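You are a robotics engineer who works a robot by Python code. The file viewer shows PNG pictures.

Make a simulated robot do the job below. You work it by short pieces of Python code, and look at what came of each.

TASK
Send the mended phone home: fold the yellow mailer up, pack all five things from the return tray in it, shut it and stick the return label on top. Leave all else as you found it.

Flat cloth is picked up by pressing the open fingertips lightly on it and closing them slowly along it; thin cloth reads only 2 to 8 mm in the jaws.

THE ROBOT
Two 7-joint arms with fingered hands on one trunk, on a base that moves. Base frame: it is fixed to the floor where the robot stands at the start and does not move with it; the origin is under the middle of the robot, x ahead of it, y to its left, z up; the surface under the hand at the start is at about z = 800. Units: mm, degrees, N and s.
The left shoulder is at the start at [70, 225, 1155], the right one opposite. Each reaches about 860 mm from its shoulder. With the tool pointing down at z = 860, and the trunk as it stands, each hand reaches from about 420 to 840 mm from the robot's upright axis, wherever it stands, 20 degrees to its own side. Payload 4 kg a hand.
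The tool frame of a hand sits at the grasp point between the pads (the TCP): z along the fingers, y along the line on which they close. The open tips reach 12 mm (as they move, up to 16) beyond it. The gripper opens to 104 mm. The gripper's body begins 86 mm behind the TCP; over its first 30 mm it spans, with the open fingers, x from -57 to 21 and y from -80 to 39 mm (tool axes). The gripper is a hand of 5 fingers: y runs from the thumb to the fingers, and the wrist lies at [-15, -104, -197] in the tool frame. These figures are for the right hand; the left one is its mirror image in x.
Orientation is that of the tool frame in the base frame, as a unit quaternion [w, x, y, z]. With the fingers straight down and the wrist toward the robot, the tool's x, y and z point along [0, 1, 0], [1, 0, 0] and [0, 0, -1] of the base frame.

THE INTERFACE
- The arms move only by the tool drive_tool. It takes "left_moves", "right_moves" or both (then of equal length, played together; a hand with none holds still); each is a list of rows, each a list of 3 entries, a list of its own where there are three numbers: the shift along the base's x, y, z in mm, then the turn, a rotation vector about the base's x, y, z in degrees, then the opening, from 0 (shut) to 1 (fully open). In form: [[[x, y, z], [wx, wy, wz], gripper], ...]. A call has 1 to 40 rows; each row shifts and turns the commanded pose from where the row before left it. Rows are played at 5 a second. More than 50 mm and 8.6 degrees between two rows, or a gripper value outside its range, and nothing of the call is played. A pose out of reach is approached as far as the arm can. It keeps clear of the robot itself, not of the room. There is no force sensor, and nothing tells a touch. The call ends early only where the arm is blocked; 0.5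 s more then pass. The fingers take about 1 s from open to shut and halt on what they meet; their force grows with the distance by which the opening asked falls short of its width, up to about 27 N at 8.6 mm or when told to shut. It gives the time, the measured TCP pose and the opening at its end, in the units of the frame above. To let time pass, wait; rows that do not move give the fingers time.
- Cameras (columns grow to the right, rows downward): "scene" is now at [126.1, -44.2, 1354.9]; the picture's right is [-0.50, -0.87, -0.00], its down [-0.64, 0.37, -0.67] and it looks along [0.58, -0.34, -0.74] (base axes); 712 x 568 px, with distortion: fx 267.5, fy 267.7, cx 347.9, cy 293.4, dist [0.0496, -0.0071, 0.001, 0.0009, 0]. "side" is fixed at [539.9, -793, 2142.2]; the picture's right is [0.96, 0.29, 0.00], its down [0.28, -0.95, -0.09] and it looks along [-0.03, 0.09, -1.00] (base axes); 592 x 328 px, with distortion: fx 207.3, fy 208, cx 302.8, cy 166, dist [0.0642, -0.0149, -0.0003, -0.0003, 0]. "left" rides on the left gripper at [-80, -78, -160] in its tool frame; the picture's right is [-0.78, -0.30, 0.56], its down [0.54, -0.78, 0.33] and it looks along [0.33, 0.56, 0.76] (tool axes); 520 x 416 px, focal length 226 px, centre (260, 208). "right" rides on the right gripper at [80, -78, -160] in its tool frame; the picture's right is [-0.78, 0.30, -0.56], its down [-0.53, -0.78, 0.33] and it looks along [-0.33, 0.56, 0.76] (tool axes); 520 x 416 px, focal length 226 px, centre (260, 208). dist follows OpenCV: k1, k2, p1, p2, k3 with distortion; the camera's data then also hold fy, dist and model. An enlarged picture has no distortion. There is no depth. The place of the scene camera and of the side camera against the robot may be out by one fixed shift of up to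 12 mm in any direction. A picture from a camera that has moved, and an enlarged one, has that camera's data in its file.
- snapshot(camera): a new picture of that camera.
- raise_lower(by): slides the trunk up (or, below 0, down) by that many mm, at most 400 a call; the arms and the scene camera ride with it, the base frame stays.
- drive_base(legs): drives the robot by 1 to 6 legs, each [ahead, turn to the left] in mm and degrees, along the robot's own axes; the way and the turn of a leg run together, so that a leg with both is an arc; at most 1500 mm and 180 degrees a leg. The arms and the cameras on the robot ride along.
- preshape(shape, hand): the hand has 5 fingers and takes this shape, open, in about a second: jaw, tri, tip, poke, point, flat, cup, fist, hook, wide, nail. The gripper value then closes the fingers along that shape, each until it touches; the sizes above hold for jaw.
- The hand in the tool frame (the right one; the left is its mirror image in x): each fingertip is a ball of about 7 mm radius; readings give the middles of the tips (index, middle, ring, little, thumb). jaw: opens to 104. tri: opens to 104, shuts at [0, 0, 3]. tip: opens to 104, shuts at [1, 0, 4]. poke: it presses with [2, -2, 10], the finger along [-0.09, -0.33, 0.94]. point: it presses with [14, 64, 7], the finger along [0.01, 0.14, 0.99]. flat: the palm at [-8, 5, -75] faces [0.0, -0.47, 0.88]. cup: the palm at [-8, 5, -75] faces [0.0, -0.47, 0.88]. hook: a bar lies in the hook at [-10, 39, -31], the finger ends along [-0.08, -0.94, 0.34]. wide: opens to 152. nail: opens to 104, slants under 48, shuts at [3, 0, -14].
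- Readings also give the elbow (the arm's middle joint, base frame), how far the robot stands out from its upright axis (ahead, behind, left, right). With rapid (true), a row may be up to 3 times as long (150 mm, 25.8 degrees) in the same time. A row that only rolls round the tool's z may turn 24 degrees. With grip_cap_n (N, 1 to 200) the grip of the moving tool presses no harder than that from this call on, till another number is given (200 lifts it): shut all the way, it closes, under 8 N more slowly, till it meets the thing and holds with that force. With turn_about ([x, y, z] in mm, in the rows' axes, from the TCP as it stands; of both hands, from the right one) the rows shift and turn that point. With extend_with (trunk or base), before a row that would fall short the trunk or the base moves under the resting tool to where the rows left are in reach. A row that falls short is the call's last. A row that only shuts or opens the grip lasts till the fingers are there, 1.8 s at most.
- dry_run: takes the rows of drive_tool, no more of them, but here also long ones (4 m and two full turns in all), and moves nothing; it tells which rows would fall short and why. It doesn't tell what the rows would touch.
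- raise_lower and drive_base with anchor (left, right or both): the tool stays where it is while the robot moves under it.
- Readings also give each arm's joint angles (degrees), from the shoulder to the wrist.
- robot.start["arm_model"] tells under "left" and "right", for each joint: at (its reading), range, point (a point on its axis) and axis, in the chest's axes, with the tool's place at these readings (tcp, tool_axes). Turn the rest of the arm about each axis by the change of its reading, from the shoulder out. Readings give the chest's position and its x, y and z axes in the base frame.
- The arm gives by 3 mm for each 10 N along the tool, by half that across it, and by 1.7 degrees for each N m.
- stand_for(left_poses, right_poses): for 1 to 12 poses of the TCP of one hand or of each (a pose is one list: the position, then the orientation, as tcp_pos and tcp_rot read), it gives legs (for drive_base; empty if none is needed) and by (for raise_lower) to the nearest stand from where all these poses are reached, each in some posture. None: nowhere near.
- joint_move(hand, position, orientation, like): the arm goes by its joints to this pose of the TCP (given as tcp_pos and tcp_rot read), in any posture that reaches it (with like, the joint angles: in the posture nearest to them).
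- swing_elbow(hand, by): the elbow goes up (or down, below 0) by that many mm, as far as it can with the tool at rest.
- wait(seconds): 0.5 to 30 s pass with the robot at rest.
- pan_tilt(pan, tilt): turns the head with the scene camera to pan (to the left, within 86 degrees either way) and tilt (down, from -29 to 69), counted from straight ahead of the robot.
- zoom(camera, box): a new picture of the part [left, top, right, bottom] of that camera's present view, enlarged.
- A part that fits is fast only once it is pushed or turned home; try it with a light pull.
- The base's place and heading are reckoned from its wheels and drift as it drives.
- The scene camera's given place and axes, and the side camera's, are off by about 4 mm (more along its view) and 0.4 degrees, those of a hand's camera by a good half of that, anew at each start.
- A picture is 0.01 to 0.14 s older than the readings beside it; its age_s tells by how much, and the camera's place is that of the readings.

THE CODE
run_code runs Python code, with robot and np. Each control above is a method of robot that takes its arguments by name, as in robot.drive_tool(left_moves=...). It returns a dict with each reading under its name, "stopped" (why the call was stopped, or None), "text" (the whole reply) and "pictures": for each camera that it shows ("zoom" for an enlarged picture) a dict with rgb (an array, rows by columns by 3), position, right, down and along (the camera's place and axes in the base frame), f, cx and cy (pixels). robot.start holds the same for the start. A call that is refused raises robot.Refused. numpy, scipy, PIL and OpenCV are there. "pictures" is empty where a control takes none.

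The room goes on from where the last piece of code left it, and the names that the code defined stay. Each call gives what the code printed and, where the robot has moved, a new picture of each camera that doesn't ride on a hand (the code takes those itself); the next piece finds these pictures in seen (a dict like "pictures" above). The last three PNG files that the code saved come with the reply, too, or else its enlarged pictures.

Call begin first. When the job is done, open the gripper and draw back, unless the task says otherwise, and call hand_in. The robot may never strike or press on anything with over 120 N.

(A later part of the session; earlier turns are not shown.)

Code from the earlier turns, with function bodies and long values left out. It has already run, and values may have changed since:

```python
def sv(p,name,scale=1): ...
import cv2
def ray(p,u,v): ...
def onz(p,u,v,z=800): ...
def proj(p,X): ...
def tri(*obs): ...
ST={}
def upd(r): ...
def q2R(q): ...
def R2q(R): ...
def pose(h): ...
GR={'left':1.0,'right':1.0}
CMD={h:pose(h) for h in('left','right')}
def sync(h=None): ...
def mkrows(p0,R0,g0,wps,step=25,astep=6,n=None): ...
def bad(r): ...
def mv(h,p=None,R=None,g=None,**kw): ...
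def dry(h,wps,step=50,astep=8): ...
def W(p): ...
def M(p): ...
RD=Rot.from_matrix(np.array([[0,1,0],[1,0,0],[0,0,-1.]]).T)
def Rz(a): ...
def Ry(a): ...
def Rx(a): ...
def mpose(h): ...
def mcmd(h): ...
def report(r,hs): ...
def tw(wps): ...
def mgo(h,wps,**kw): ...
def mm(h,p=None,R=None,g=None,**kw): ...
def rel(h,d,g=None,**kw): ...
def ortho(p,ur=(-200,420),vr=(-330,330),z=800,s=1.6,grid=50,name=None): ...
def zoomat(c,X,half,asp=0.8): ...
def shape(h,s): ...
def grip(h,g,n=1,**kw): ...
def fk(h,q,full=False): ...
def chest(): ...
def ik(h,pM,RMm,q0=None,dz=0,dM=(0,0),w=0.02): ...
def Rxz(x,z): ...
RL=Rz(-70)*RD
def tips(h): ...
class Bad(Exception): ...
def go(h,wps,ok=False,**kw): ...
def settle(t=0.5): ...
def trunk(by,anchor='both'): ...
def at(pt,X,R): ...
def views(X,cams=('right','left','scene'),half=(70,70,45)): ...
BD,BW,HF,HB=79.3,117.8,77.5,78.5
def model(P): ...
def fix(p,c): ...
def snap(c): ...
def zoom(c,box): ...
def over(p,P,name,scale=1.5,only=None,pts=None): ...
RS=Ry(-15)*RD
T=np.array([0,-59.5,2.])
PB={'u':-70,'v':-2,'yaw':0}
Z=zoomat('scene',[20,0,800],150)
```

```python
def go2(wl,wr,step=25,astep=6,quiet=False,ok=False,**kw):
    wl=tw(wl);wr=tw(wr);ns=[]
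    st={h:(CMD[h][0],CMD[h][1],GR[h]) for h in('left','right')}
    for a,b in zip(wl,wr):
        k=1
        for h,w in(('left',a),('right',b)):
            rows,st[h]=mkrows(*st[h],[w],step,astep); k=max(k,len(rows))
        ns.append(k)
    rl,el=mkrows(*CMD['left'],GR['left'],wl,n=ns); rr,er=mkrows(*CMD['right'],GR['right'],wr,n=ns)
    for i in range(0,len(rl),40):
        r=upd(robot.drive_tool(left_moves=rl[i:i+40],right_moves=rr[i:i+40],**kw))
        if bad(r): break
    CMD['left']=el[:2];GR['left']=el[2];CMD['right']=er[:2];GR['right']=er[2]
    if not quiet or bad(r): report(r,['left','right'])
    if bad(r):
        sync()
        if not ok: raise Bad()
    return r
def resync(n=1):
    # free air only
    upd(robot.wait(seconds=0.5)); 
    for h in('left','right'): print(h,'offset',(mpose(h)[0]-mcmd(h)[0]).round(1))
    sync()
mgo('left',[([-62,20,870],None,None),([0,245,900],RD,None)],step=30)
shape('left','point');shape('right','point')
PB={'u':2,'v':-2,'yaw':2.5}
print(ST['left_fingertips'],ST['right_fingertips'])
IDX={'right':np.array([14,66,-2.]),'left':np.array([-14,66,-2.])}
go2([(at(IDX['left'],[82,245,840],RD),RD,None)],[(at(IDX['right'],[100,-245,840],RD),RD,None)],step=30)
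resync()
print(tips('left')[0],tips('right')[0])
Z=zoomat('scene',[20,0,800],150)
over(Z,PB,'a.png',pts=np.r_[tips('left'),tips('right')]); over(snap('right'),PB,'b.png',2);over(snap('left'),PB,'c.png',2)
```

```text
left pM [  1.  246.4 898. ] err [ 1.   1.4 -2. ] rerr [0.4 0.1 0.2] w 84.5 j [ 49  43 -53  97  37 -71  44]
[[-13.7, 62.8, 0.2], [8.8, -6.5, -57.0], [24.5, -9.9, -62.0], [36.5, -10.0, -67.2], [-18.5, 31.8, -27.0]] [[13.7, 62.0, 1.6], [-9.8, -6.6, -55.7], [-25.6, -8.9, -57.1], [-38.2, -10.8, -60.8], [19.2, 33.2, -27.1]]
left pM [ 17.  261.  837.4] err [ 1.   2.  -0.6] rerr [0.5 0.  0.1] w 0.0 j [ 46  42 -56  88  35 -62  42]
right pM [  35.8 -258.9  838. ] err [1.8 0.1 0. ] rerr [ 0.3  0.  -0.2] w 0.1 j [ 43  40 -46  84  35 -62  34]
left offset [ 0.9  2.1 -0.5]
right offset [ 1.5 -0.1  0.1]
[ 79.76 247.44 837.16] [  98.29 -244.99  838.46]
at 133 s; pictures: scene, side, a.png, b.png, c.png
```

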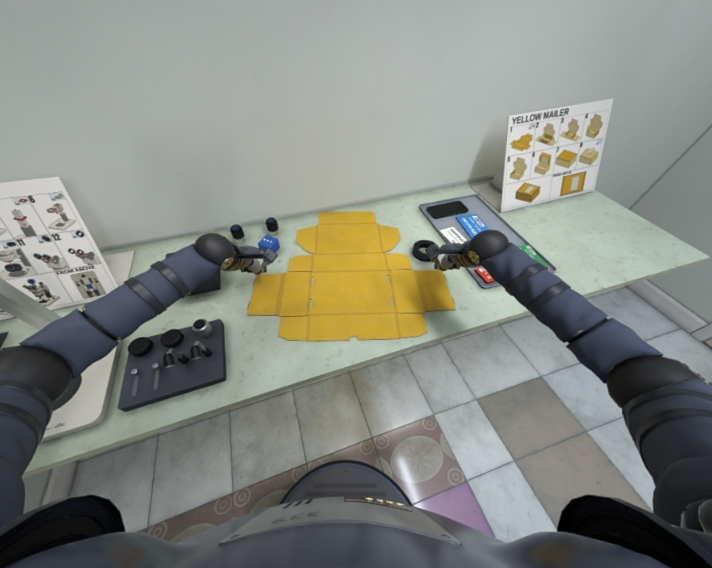

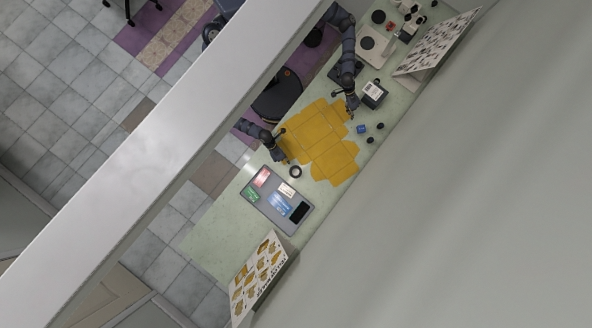

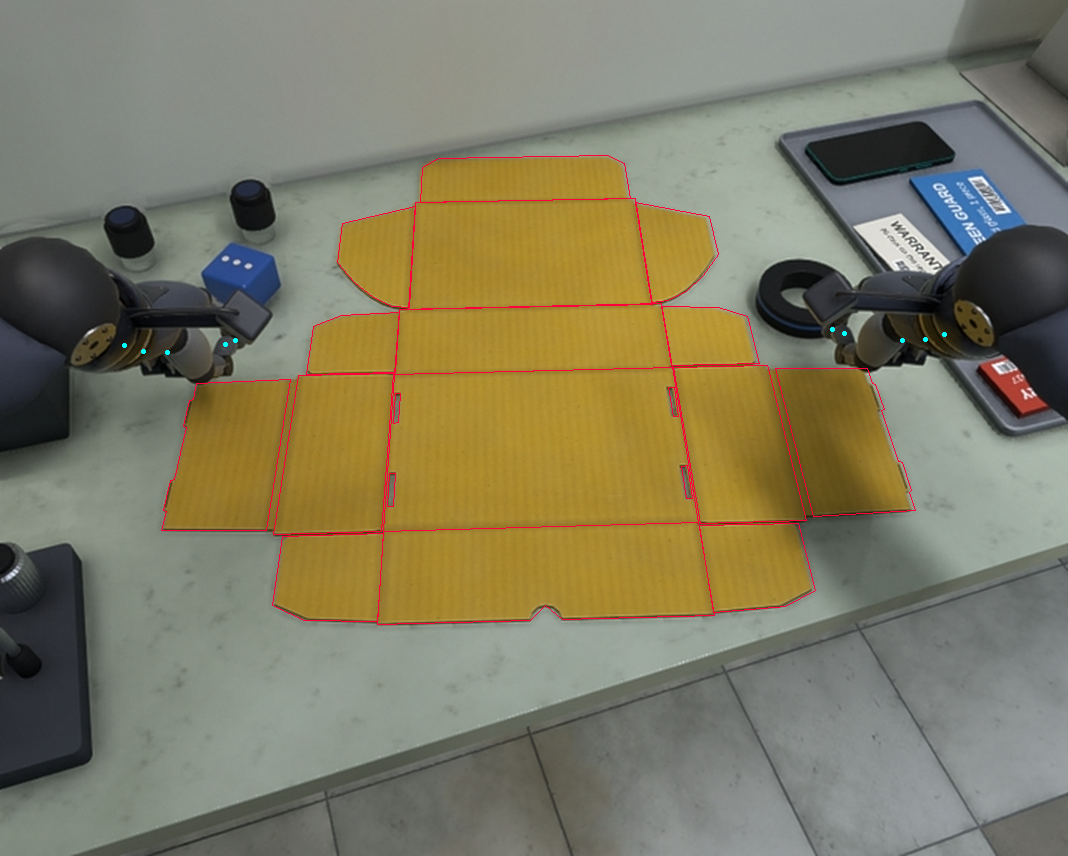

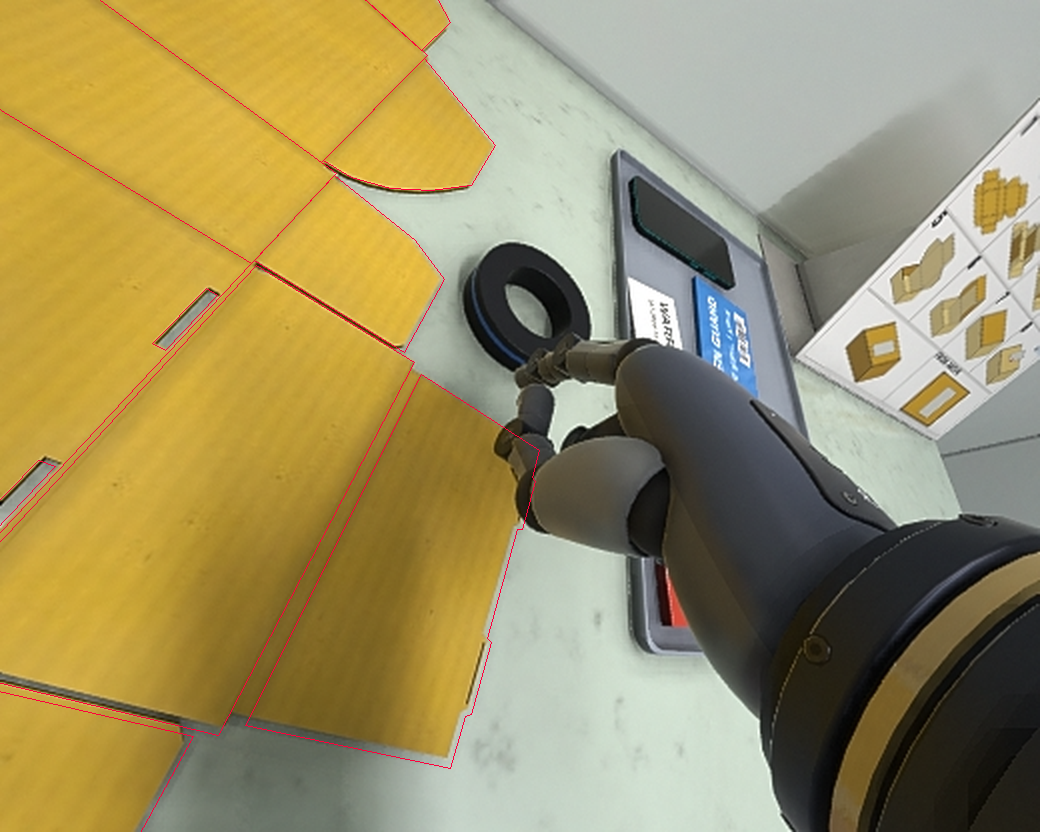

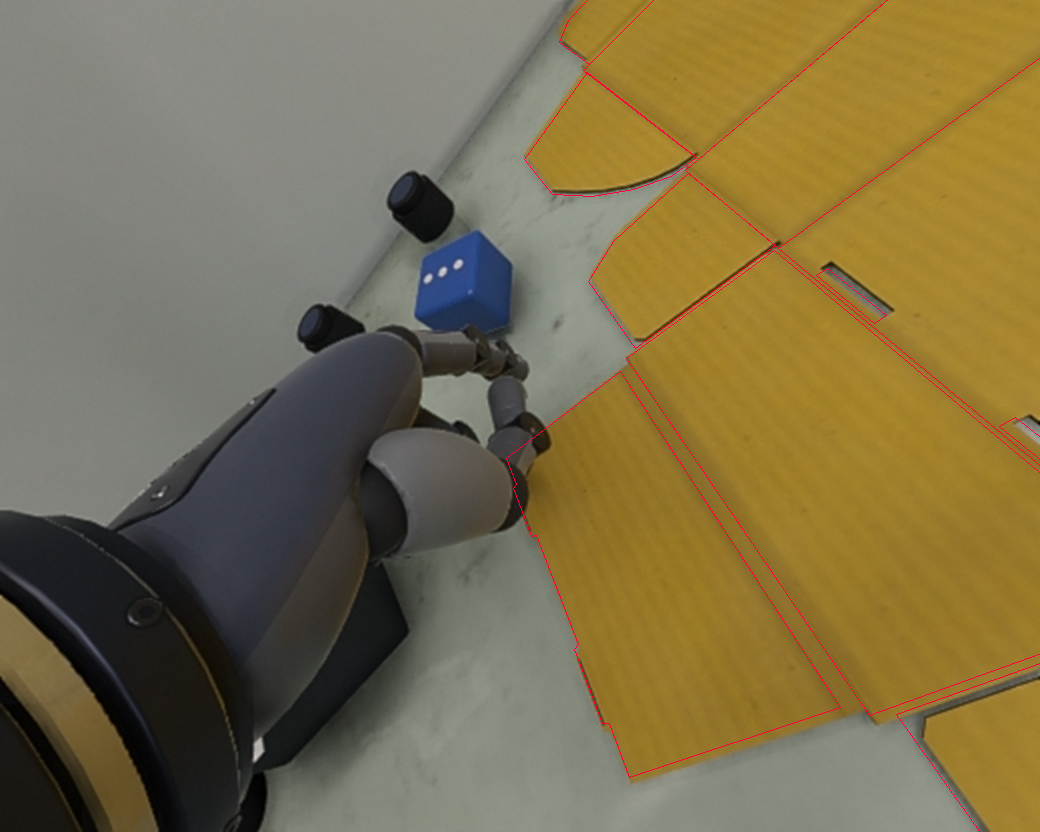

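```python
IDX={'right':np.array([13.7,62.5,1.]),'left':np.array([-13.7,62.5,1.])}
def both(XL,XR,RLm=RD,RRm=RD,PT=None,**kw):
    PT=PT or IDX
    return go2([(at(PT['left'],x,RLm),RLm,None) for x in XL],[(at(PT['right'],x,RRm),RRm,None) for x in XR],**kw)
both([[82,245,812],[82,245,806]],[[102,-245,812],[102,-245,806]],step=15)
print(tips('left')[0],tips('right')[0])
both([[72,245,806],[10,245,806]],[[93,-245,806],[10,-245,806]],step=7)
print(tips('left')[0],tips('right')[0])
PB={'u':-70,'v':-2,'yaw':0}
Z=zoomat('scene',[20,0,800],150)
over(Z,PB,'a.png',pts=np.r_[tips('left'),tips('right')])
```

```text
left pM [ 20.9 259.  806. ] err [ 1.4  0.3 -1. ] rerr [-0.1  0.   0.2] w 0.0 j [ 44  40 -56  84  33 -58  42]
right pM [  39.6 -258.8  808.1] err [ 0.1 -0.1  1.1] rerr [-0.2  0.1 -0.2] w 96.1 j [ 41  38 -47  80  33 -58  34]
[ 83.72 245.5  805.77] [ 102.36 -244.7   808.24]
left pM [-53.3 257.4 806.2] err [-0.8 -1.3 -0.8] rerr [0.  0.  0.3] w 0.0 j [ 36  48 -55 101  28 -61  50]
right pM [ -52.6 -260.3  808.7] err [-0.1 -1.6  1.7] rerr [-0.2 -0.1 -0.2] w 96.1 j [ 30  49 -46 102  28 -62  46]
[ 11.98 244.21 805.6 ] [   9.57 -245.82  808.82]
at 138 s; pictures: scene, side, a.png
```

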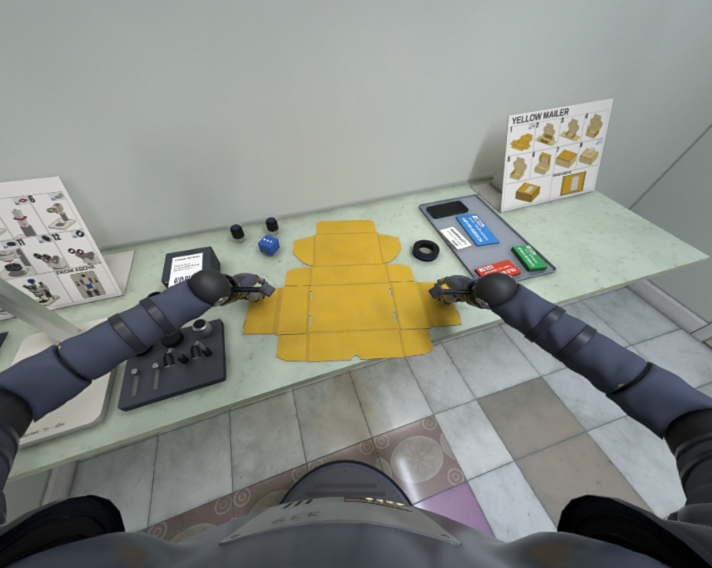

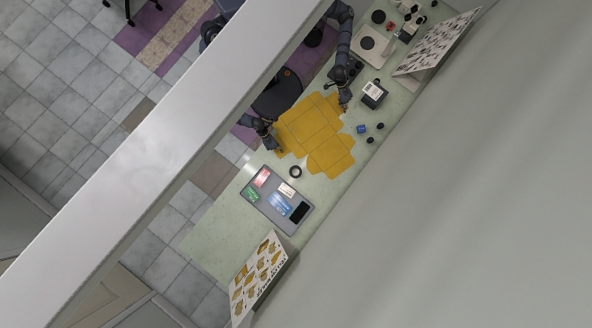

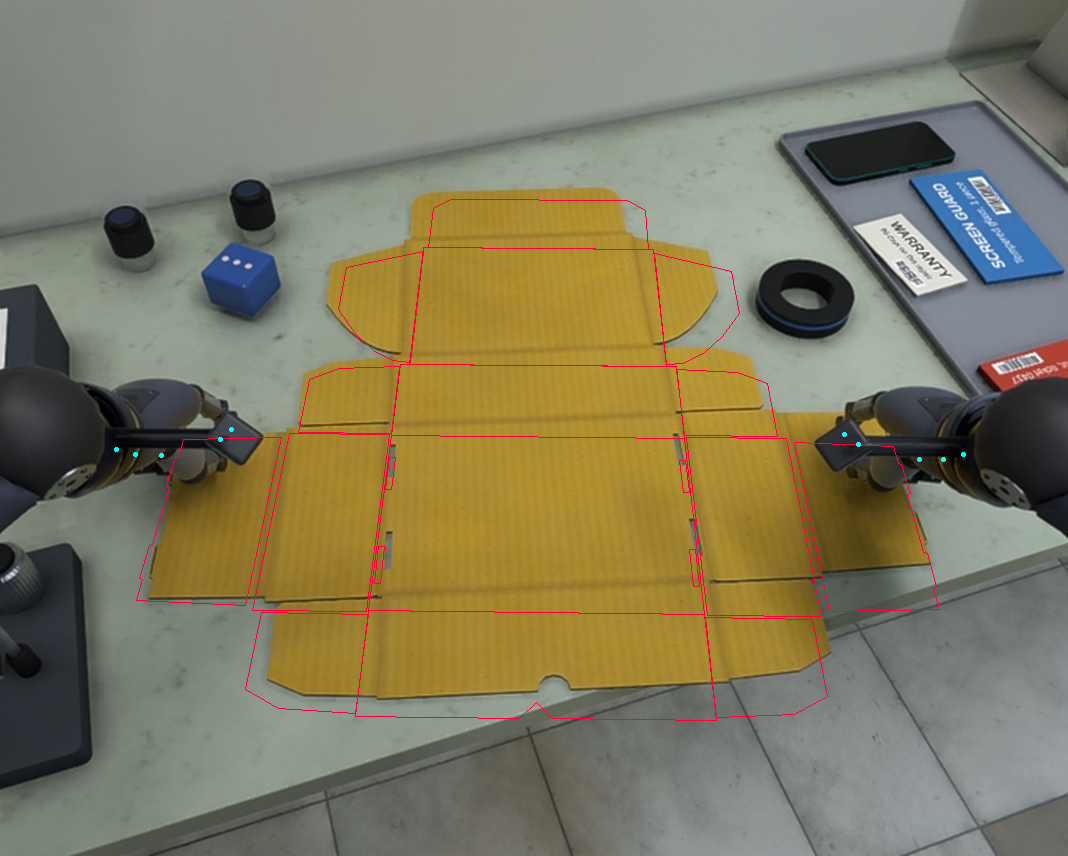

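```python
from scipy.optimize import minimize
def masks(p):
    rgb=np.asarray(p['rgb']).astype('uint8'); hsv=cv2.cvtColor(cv2.GaussianBlur(rgb,(3,3),0),cv2.COLOR_RGB2HSV).astype(int)
    h,s,v=hsv[...,0],hsv[...,1],hsv[...,2]
    yel=(h>=14)&(h<=30)&(s>130)&(v>45)
    bg=(s<70)&(v>112)
    return yel,bg
def sil(p,P,shape,ss=1):
    m=np.zeros(shape,'uint8')
    for k,pl in model(P).items():
        if k.startswith('slot'): continue
        X=W(pl)
        if ((X-p['position'])@p['along']).min()<15: continue
        uv=np.clip(proj(p,X),-5000,5000)
        cv2.fillPoly(m,[np.round(uv*16).astype('int32')],255,cv2.LINE_AA,4)
    return m
def fit(ps,P,keys,steps=None,it=5,verbose=True):
    ms=[masks(p) for p in ps]; P=dict(P)
    def cost(P):
        c=0
        for p,(y,b) in zip(ps,ms):
            m=sil(p,P,y.shape); c+=(255*y.sum()-m[y].sum(dtype='int64'))/255+m[b].sum(dtype='int64')/255
        return c
    st={k:(4. if k in('u','v','z') else 1.5 if k in('yaw','pitch','roll') else 8.) for k in keys}
    best=cost(P)
    for i in range(it):
        for rep in range(6):
            imp=False
            for k in keys:
                for sg in(1,-1):
                    while True:
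                        Q=dict(P);Q[k]=Q.get(k,0)+sg*st[k];c=cost(Q)
                        if c<best: best=c;P=Q;imp=True
                        else: break
            if not imp: break
        for k in keys: st[k]/=2
    if verbose: print({k:round(v,1) for k,v in P.items()},'cost',int(best))
    return P
PB=fit([Z],{'u':-52,'v':-2,'yaw':3},['u','v','yaw'])
def B(x,P=None):
    P=P or PB; return np.array([P['u'],P['v'],0])+Rz(P['yaw']).apply(np.array(x,float))
e=B([75,-245,0]);print(e)
I=IDX['right']
mgo('right',[(at(I,X,RD),RD,None) for X in [[10,-245,825],[e[0]+18,-245,825],[e[0]+18,-245,808]]],step=15)
for z in [806,805,804,803]:
    mm('right',at(I,[e[0]+18,-245,z],RD),quiet=True); print(z,tips('right')[0],ST['right_fingertips'][0])
```

```text
{'u': -51.0, 'v': -3.8, 'yaw': 3.8} cost 2107
[  39.86 -243.32    0.  ]
right pM [  -5.8 -257.9  809.5] err [-1.2  0.8  0.5] rerr [-0.2  0.1 -0.2] w 0.0 j [ 36  43 -46  91  31 -61  39]
806 [  57.14 -243.24  808.24] [14.7, 62.1, -0.1]
805 [  57.1  -244.44  806.54] [14.7, 62.1, -0.1]
804 [  56.92 -243.29  805.94] [14.7, 62.1, -0.1]
803 [  58.02 -244.19  805.35] [13.8, 63.2, 0.1]
at 142 s; pictures: scene, side
```

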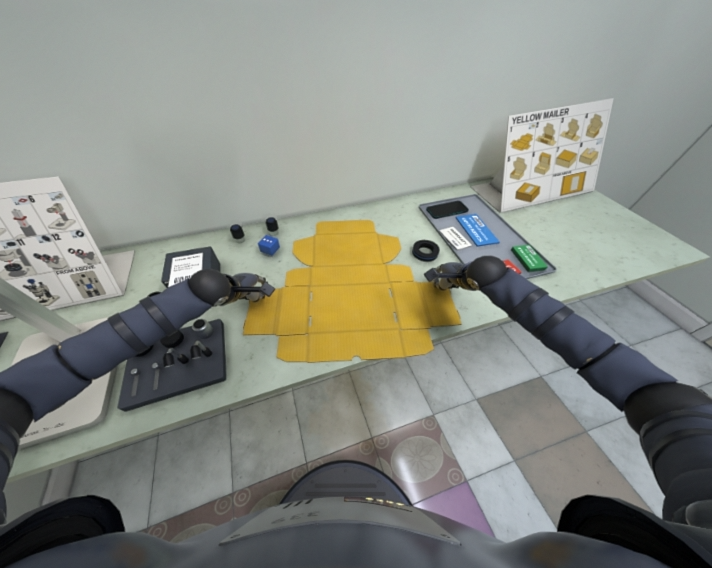

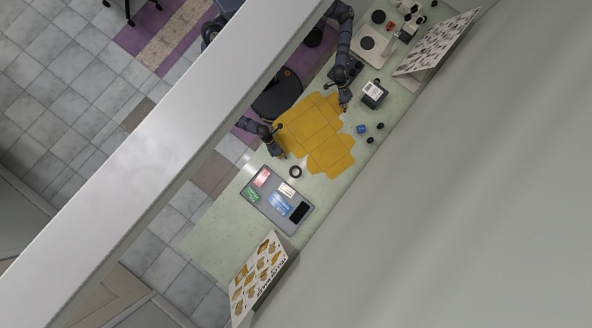

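```python
both([[10,245,806],[6,245,806]],[[46,-245,803],[4,-245,803]],step=6)
print(tips('left')[0],tips('right')[0])
both([[20,245,806],[20,245,900]],[[15,-245,803],[15,-245,900]],step=20)
Z=zoomat('scene',[20,0,800],150)
PB=fit([Z],{'u':-72,'v':-2,'yaw':0},['u','v','yaw'])
over(Z,PB,'a.png',pts=np.r_[tips('left'),tips('right')])
```

```text
left pM [-57.  258.4 806. ] err [-0.5 -0.3 -1. ] rerr [-0.1  0.   0.2] w 0.1 j [ 35  48 -55 102  28 -61  50]
right pM [ -58.2 -258.4  805. ] err [0.3 0.3 1. ] rerr [-0.2 -0.2 -0.2] w 95.8 j [ 29  49 -46 103  28 -62  47]
[  5.6  244.67 806.47] [   5.01 -244.81  805.03]
left pM [-43.9 259.7 900.2] err [-1.4  1.  -0.8] rerr [-0.1  0.   0.2] w 0.1 j [ 45  50 -51 108  38 -72  47]
right pM [ -49.1 -260.2  900.3] err [-1.6 -1.5 -0.7] rerr [-0.2  0.1 -0.2] w 95.8 j [ 37  51 -42 109  37 -74  44]
{'u': -75.5, 'v': 2.2, 'yaw': -0.4} cost 2562
at 145 s; pictures: scene, side, a.png
```

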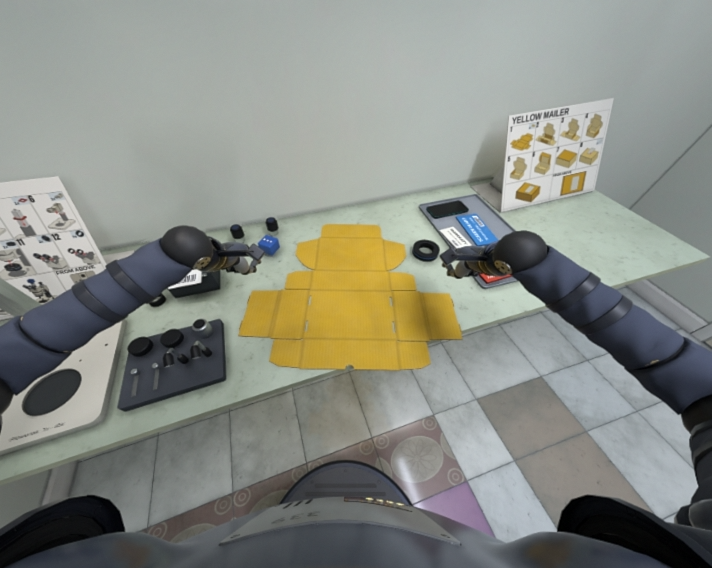

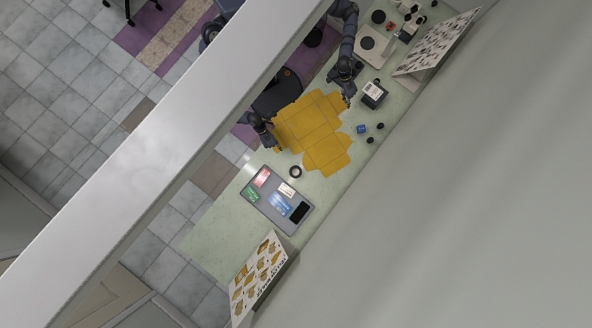

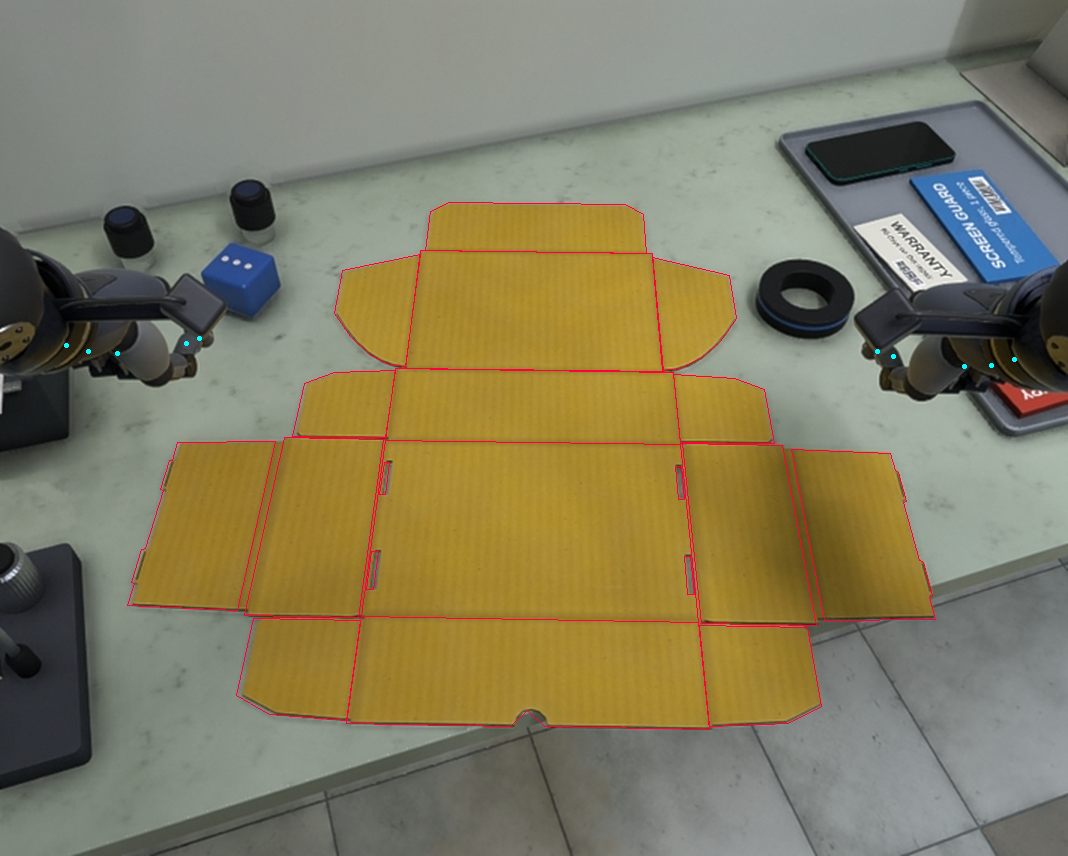

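```python
e1=M(onz(Z,450/1.5,732/1.5,799.5));e2=M(onz(Z,1060/1.5,545/1.5,799.5));print(e1,e2)
def uedge(v): return e1[0]+(e2[0]-e1[0])*(v-e1[1])/(e2[1]-e1[1])
print(uedge(-90),uedge(-280))
both([[60,245,960]],[[60,-245,960]],step=30)
r=upd(robot.drive_base(legs=[[-60,0]])); settle(1.0); print(ST['robot x, y, heading'],M(chest()[0]))
shape('left','jaw');shape('right','nail')
Z=zoomat('scene',[-20,0,800],140)
PB=fit([Z],PB,['u','v','yaw'])
THB={'right':np.array([1,-31,-14.]),'left':np.array([-1,-31,-14.])}
T=THB['right'];RS=Ry(-20)*RD
print(ik('right',at(T,[-250,-90,785],RS),RS))
go2([(B([10,45,880]),RL,0.8),(B([10,45,822]),RL,0.8)],[(at(T,B([-180,-90,880]),RS),RS,0.45),(at(T,B([-180,-90,830]),RS),RS,0.45)],step=30,astep=8)
resync()
mm('left',B([10,45,812]),RL); print(tips('left'))
over(snap('right'),PB,'b.png',2)
```

```text
[-235.66   53.43  799.5 ] [ -86.88 -389.09  799.5 ]
-187.4384109897237 -123.55622067170506
left pM [ -2.5 258.4 960.9] err [ 0.  -0.3 -0.1] rerr [-0.1  0.2  0.2] w 0.1 j [ 55  46 -51 100  44 -78  42]
right pM [  -4.8 -257.7  959.4] err [-2.3  1.  -1.6] rerr [-0.2  0.1 -0.2] w 95.8 j [ 48  47 -42 102  42 -80  38]
[-8.9, 7.7, -39.1] [-667.48    5.16 1210.8 ]
{'u': -75.5, 'v': 1.0, 'yaw': -0.4} cost 2268
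(array([ 15.,  34., -63., 117., -26., -72.,  75.]), 0.0, array([[-513., -387.,  939.],
       [-382., -106.,  932.]]))
left pM [-65.3  42.8 820.3] err [-0.1 -3.1 -1.7] rerr [ 0.   0.4 -0.1] w 83.7 j [ 54  19 -60  67  75 -59 -38]
right pM [-223.5  -88.7  826.8] err [-1.3  0.1 -0.6] rerr [ 0.   0.2 -0. ] w 47.0 j [ 19  36 -65 125 -22 -80  73]
left offset [-0.  -2.9 -1.4]
right offset [-1.4  0.1 -0.7]
left pM [-64.5  47.  814.1] err [0.7 1.1 2.1] rerr [-0.1 -0.5 -0.1] w 83.8 j [ 53  19 -60  67  75 -58 -39]
[[-53.35  -1.8  809.8 ]
 [-37.35   3.66 809.72]
 [-21.5    9.72 814.53]
 [ -7.75  15.19 830.74]
 [-81.47  93.73 810.96]]
at 155 s; pictures: scene, side, b.png
```

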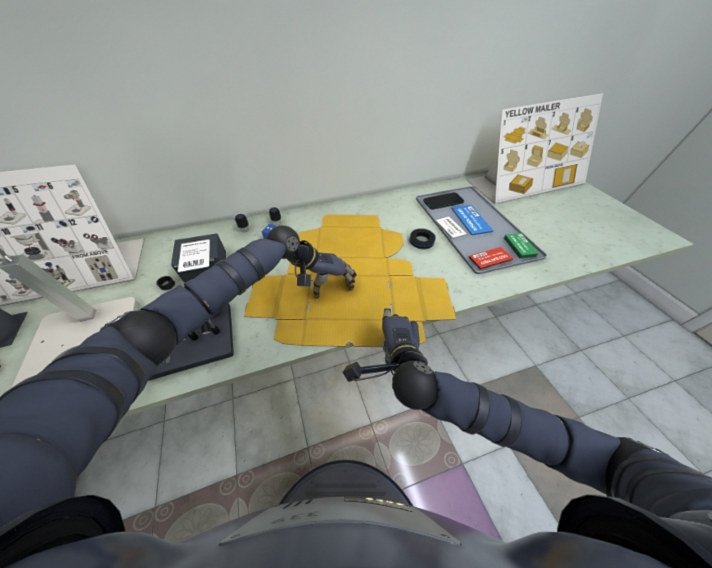

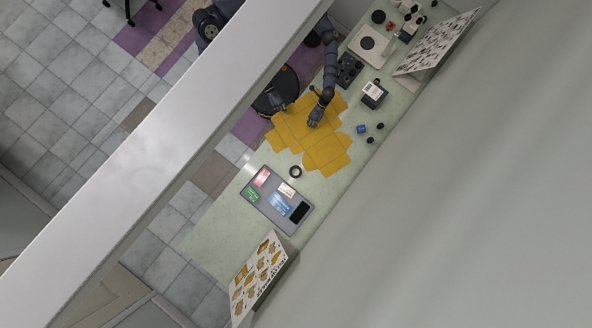

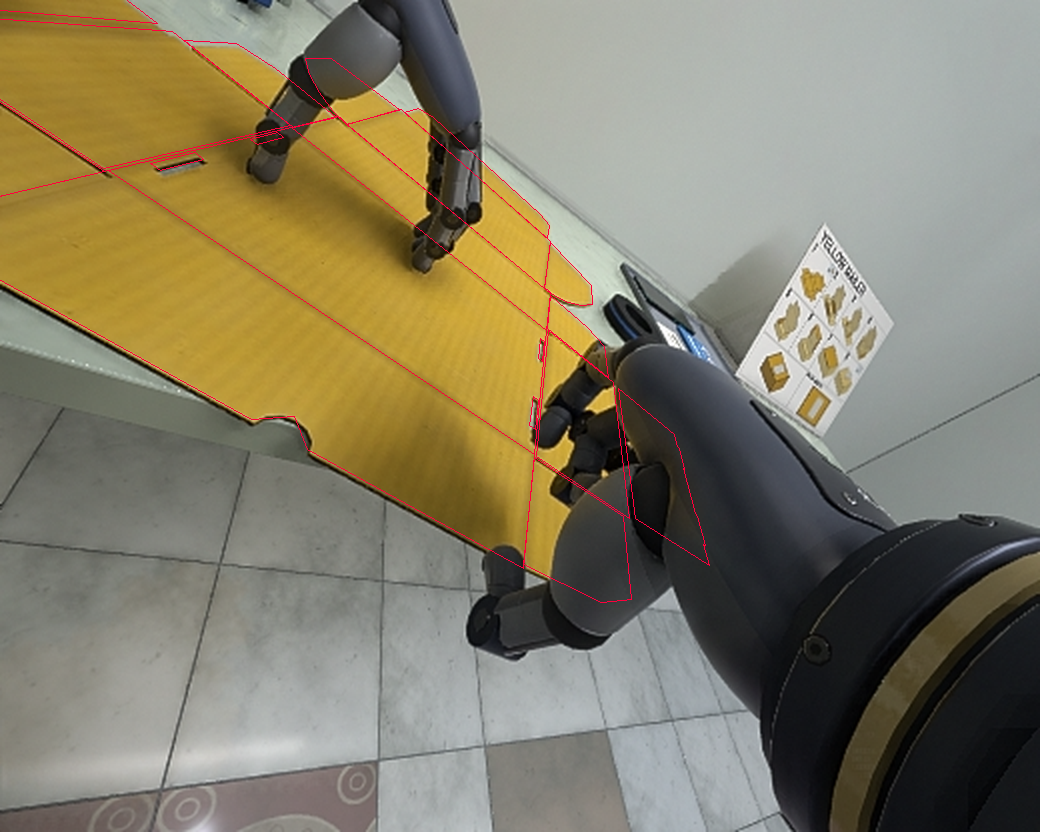

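```python
RS=Ry(-30)*RD
def fw(th,v=-90,r=66,d=9.5):
    c,s=np.cos(np.radians(th)),np.sin(np.radians(th))
    return B([-BD-r*c-d*s,v,801+r*s-d*c])
def path(h,pt,Xs,R,g=None,**kw): return mgo(h,[(at(pt,X,R),R,g) for X in Xs],**kw)
path('right',T,[B([-175,-90,820]),B([-175,-90,788]),B([-146,-90,788])],RS,step=12)
path('right',T,[fw(a) for a in (0,8,16,24,32,40)],RS,step=12)
over(snap('right'),dict(PB,F=40),'a.png',1.6)
path('right',T,[fw(a) for a in (48,56,64,72,80,90)],RS,step=12)
over(snap('right'),dict(PB,F=90),'b.png',1.6)
path('right',T,[fw(a) for a in (80,70,60,50,40,30)],RS,step=12)
upd(robot.wait(seconds=1))
p=snap('right');Z=zoomat('scene',[-100,0,800],110)
PB=fit([p,Z],dict(PB,F=70),['F'])
over(p,PB,'c.png',1.6)
```

```text
right pM [-188.1  -87.7  793.8] err [0.1 1.3 2.4] rerr [ 0.2 -0.3 -0. ] w 47.0 j [ 17  34 -67 113 -38 -68  84]
right pM [-179.6  -90.8  839.6] err [-1.4 -1.7  0.1] rerr [ 0.1 -0.5  0.1] w 47.4 j [ 20  35 -65 119 -32 -73  78]
right pM [-130.9  -89.1  871.1] err [0.1 0.3 0.7] rerr [ 0.1 -0.4  0. ] w 45.6 j [ 27  33 -62 116 -23 -72  73]
right pM [-182.9  -89.5  830.1] err [ 0.6 -0.4  1. ] rerr [ 0.1 -0.2 -0.1] w 47.1 j [ 20  35 -66 118 -33 -72  79]
{'u': -75.5, 'v': 1.0, 'yaw': -0.4, 'F': 29.5} cost 23815
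at 165 s; pictures: scene, side, a.png, b.png, c.png
```

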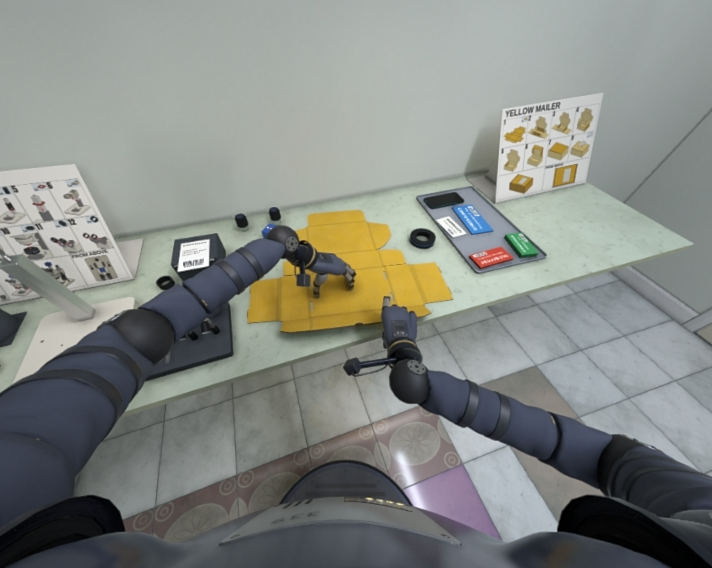

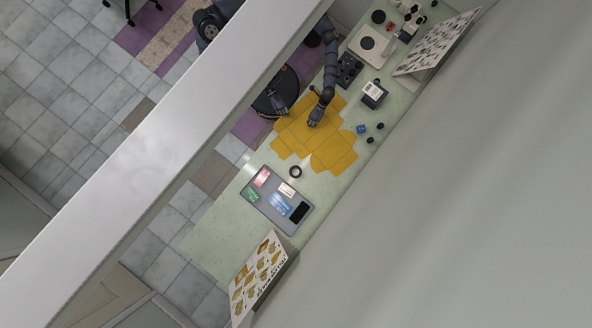

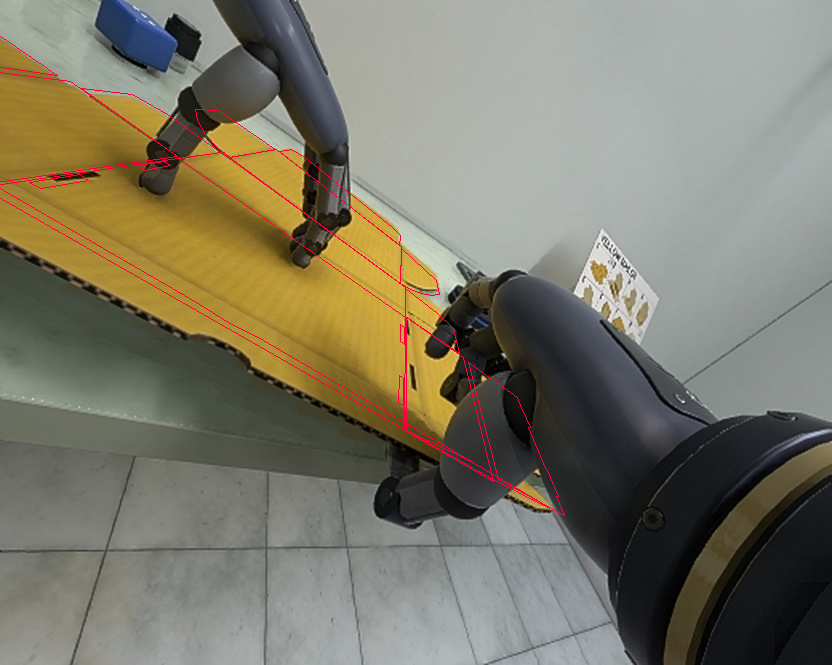

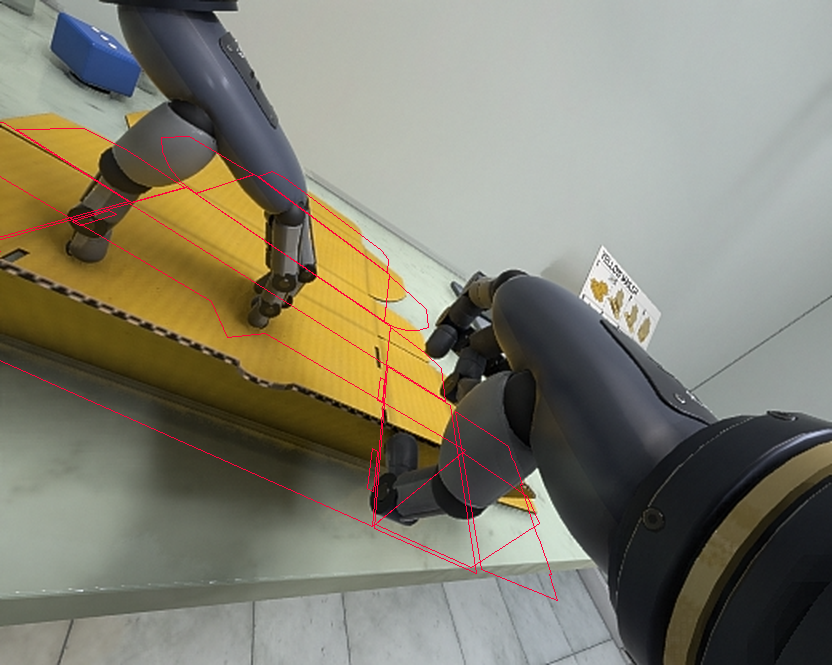

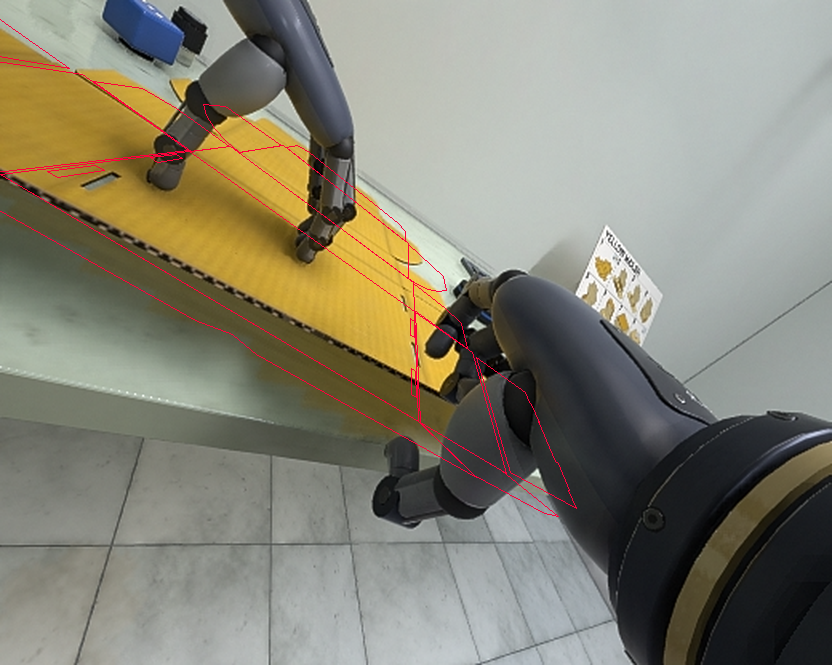

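```python
PB=fit([p,Z],dict(PB,u=-55,v=0,yaw=7,F=50),['u','v','yaw','F'])
over(p,PB,'a.png',1.6);over(Z,PB,'b.png');over(snap('left'),PB,'c.png',1.6)
print(tips('left'),mpose('left')[0],mcmd('left')[0])
```

```text
{'u': -54.8, 'v': 2.5, 'yaw': 8.8, 'F': 15.0} cost 4003
[[-52.19  -1.68 809.66]
 [-36.83   4.65 810.42]
 [-20.75   9.46 814.59]
 [ -7.07  15.   830.83]
 [-81.5   93.33 810.17]] [-63.84  46.68 813.9 ] [-65.21  45.93 812.  ]
at 165 s; pictures: a.png, b.png, c.png
```

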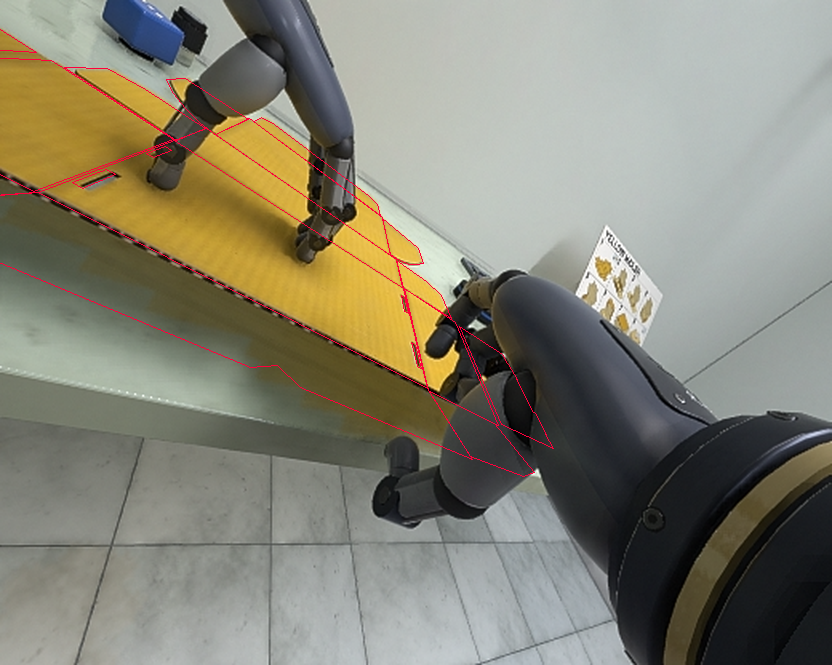

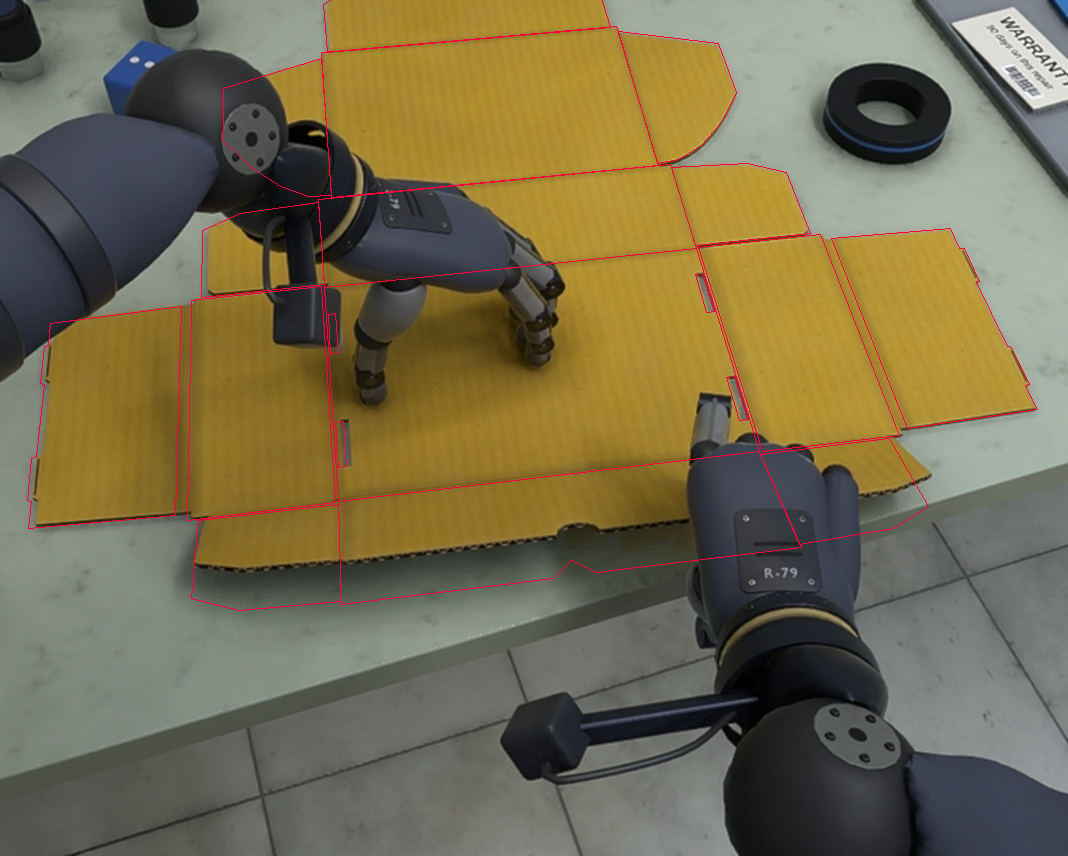

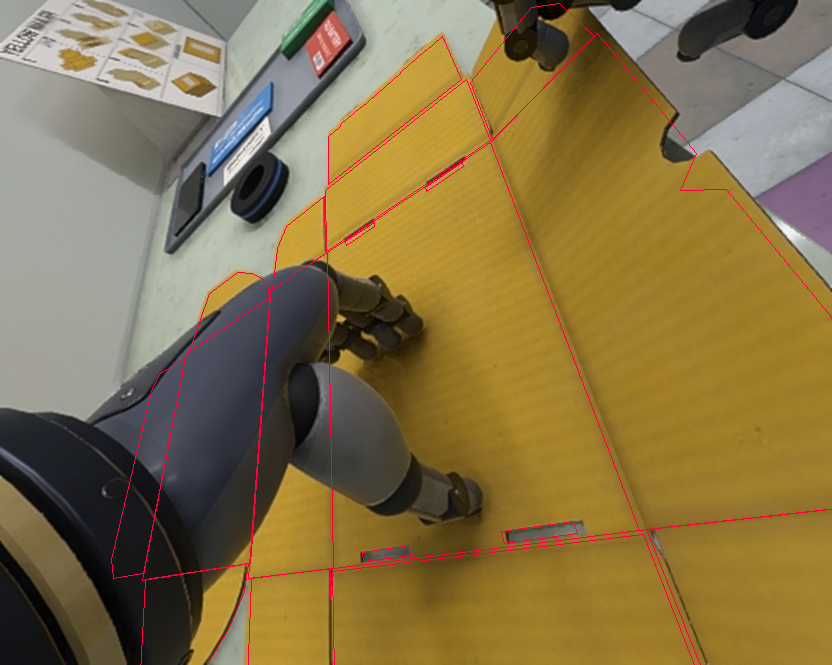

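```python
def angfit(p,P,key,panel,idx,uv,rng=(-20,200)):
    best=None
    for a in np.arange(*rng,0.5):
        Q=dict(P);Q[key]=a; e=np.linalg.norm(proj(p,W(model(Q)[panel][idx]))[0]-np.array(uv))
        if best is None or e<best[0]: best=(e,a)
    return round(best[1],1),round(best[0],1)
print(angfit(Z,PB,'F','FR',2,(931/1.5,476/1.5)),angfit(Z,PB,'F','F',3,(578/1.5,524/1.5)))
def chk(h,wps,dz=0,dM=(0,0),q=None,show=True):
    out=[]
    for w in wps:
        q,e,pts=ik(h,w[0],w[1],q0=q,dz=dz,dM=dM); out.append(e)
        if show: print(h,np.round(w[0]),q.astype(int),e,'elbow',pts[0],'wrist',pts[1])
    return max(out)
def RB(P=None): return Rz((P or PB)['yaw'])
RH=RB()*Rz(-75)*RD
for du in (0,60,100):
    print(du); chk('left',[(B([118,20,812]),RH)],dM=(du,0))
    chk('right',[(at(T,B([-122,-40,837]),RS),RB()*RS),(at(T,B([-52,-40,958]),RS),RB()*RS)],dM=(du,0))
```

```text
(np.float64(33.5), np.float64(0.4)) (np.float64(34.0), np.float64(5.7))
0
left [ 59.  40. 812.] [ 69  -6 -53   7  85 -52 -71] 18.6 elbow [-291.  186. 1108.] wrist [   1.  142. 1011.]
right [-135.  -57.  840.] [ 28  33 -66 112 -24 -62  74] 0.0 elbow [-454. -381.  962.] wrist [-320. -100.  959.]
right [-66. -46. 961.] [ 45  30 -60 112  -3 -69  62] 0.0 elbow [-380. -363. 1008.] wrist [-251.  -90. 1080.]
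60
left [ 59.  40. 812.] [ 60   8 -59  41  79 -57 -49] 0.0 elbow [-251.  265. 1057.] wrist [  30.  142. 1009.]
right [-135.  -57.  840.] [ 22  36 -68 121 -30 -67  75] 0.0 elbow [-425. -393.  954.] wrist [-320. -100.  959.]
right [-66. -46. 961.] [ 39  31 -61 123  -8 -77  62] 0.0 elbow [-345. -372.  990.] wrist [-251.  -90. 1080.]
100
left [ 59.  40. 812.] [ 56  16 -61  59  75 -56 -38] 0.0 elbow [-230.  308. 1037.] wrist [  31.  142. 1009.]
right [-135.  -57.  840.] [ 17  37 -70 125 -35 -71  76] 0.0 elbow [-406. -399.  950.] wrist [-320. -100.  959.]
right [-66. -46. 961.] [ 34  32 -61 130 -12 -81  62] 0.0 elbow [-322. -374.  978.] wrist [-251.  -90. 1080.]
at 165 s; pictures: none, as the robot has not moved
```

```python
PB['F']=34
RH=RB()*Rz(-85)*RD
p0=mcmd('left')[0]
mgo('left',[(p0+[0,0,20],None,None),(B([20,50,832]),RH,0.8),(B([20,50,818]),RH,0.8),(B([20,50,808]),RH,0.8)],step=12)
print(tips('left'))
RSB=RB()*RS
path('right',T,[fw(20,-55,62),fw(28,-55,62)],RSB,step=20)
path('right',T,[fw(a,-55,62) for a in (36,44,52,60,68,76,84,90)],RSB,step=12)
def meas(keys=('u','v','yaw'),X=None,half=110,only=None):
    global PB,Z
    Z=zoomat('scene',B([0,0,820]) if X is None else X,half)
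    if keys: PB=fit([Z],PB,list(keys))
    over(Z,PB,'a.png',only=only)
PB['F']=90
meas()
over(snap('right'),PB,'b.png',1.6);over(snap('left'),PB,'c.png',1.6)
```

```text
left pM [-43.4  56.3 813.6] err [-0.8  1.3  5.6] rerr [-0.5 -0.6  0.2] w 82.0 j [ 56  16 -59  55  82 -61 -54]
[[-36.86   6.93 809.46]
 [-21.09  13.04 811.09]
 [ -4.43  14.75 814.35]
 [  9.75  18.87 830.57]
 [-56.05 105.01 810.17]]
right pM [-150.2  -67.6  826.8] err [-0.6  1.3  1.7] rerr [-0.1 -0.1 -0.2] w 47.1 j [ 26  35 -67 112 -27 -61  77]
right pM [-101.8  -62.2  868.5] err [-1.3 -1.   2.1] rerr [ 0.  -0.1 -0.1] w 46.5 j [ 33  33 -64 110 -17 -61  70]
{'u': -47.8, 'v': 0.5, 'yaw': 11.4, 'F': 90} cost 2260
at 170 s; pictures: scene, side, a.png, b.png, c.png
```

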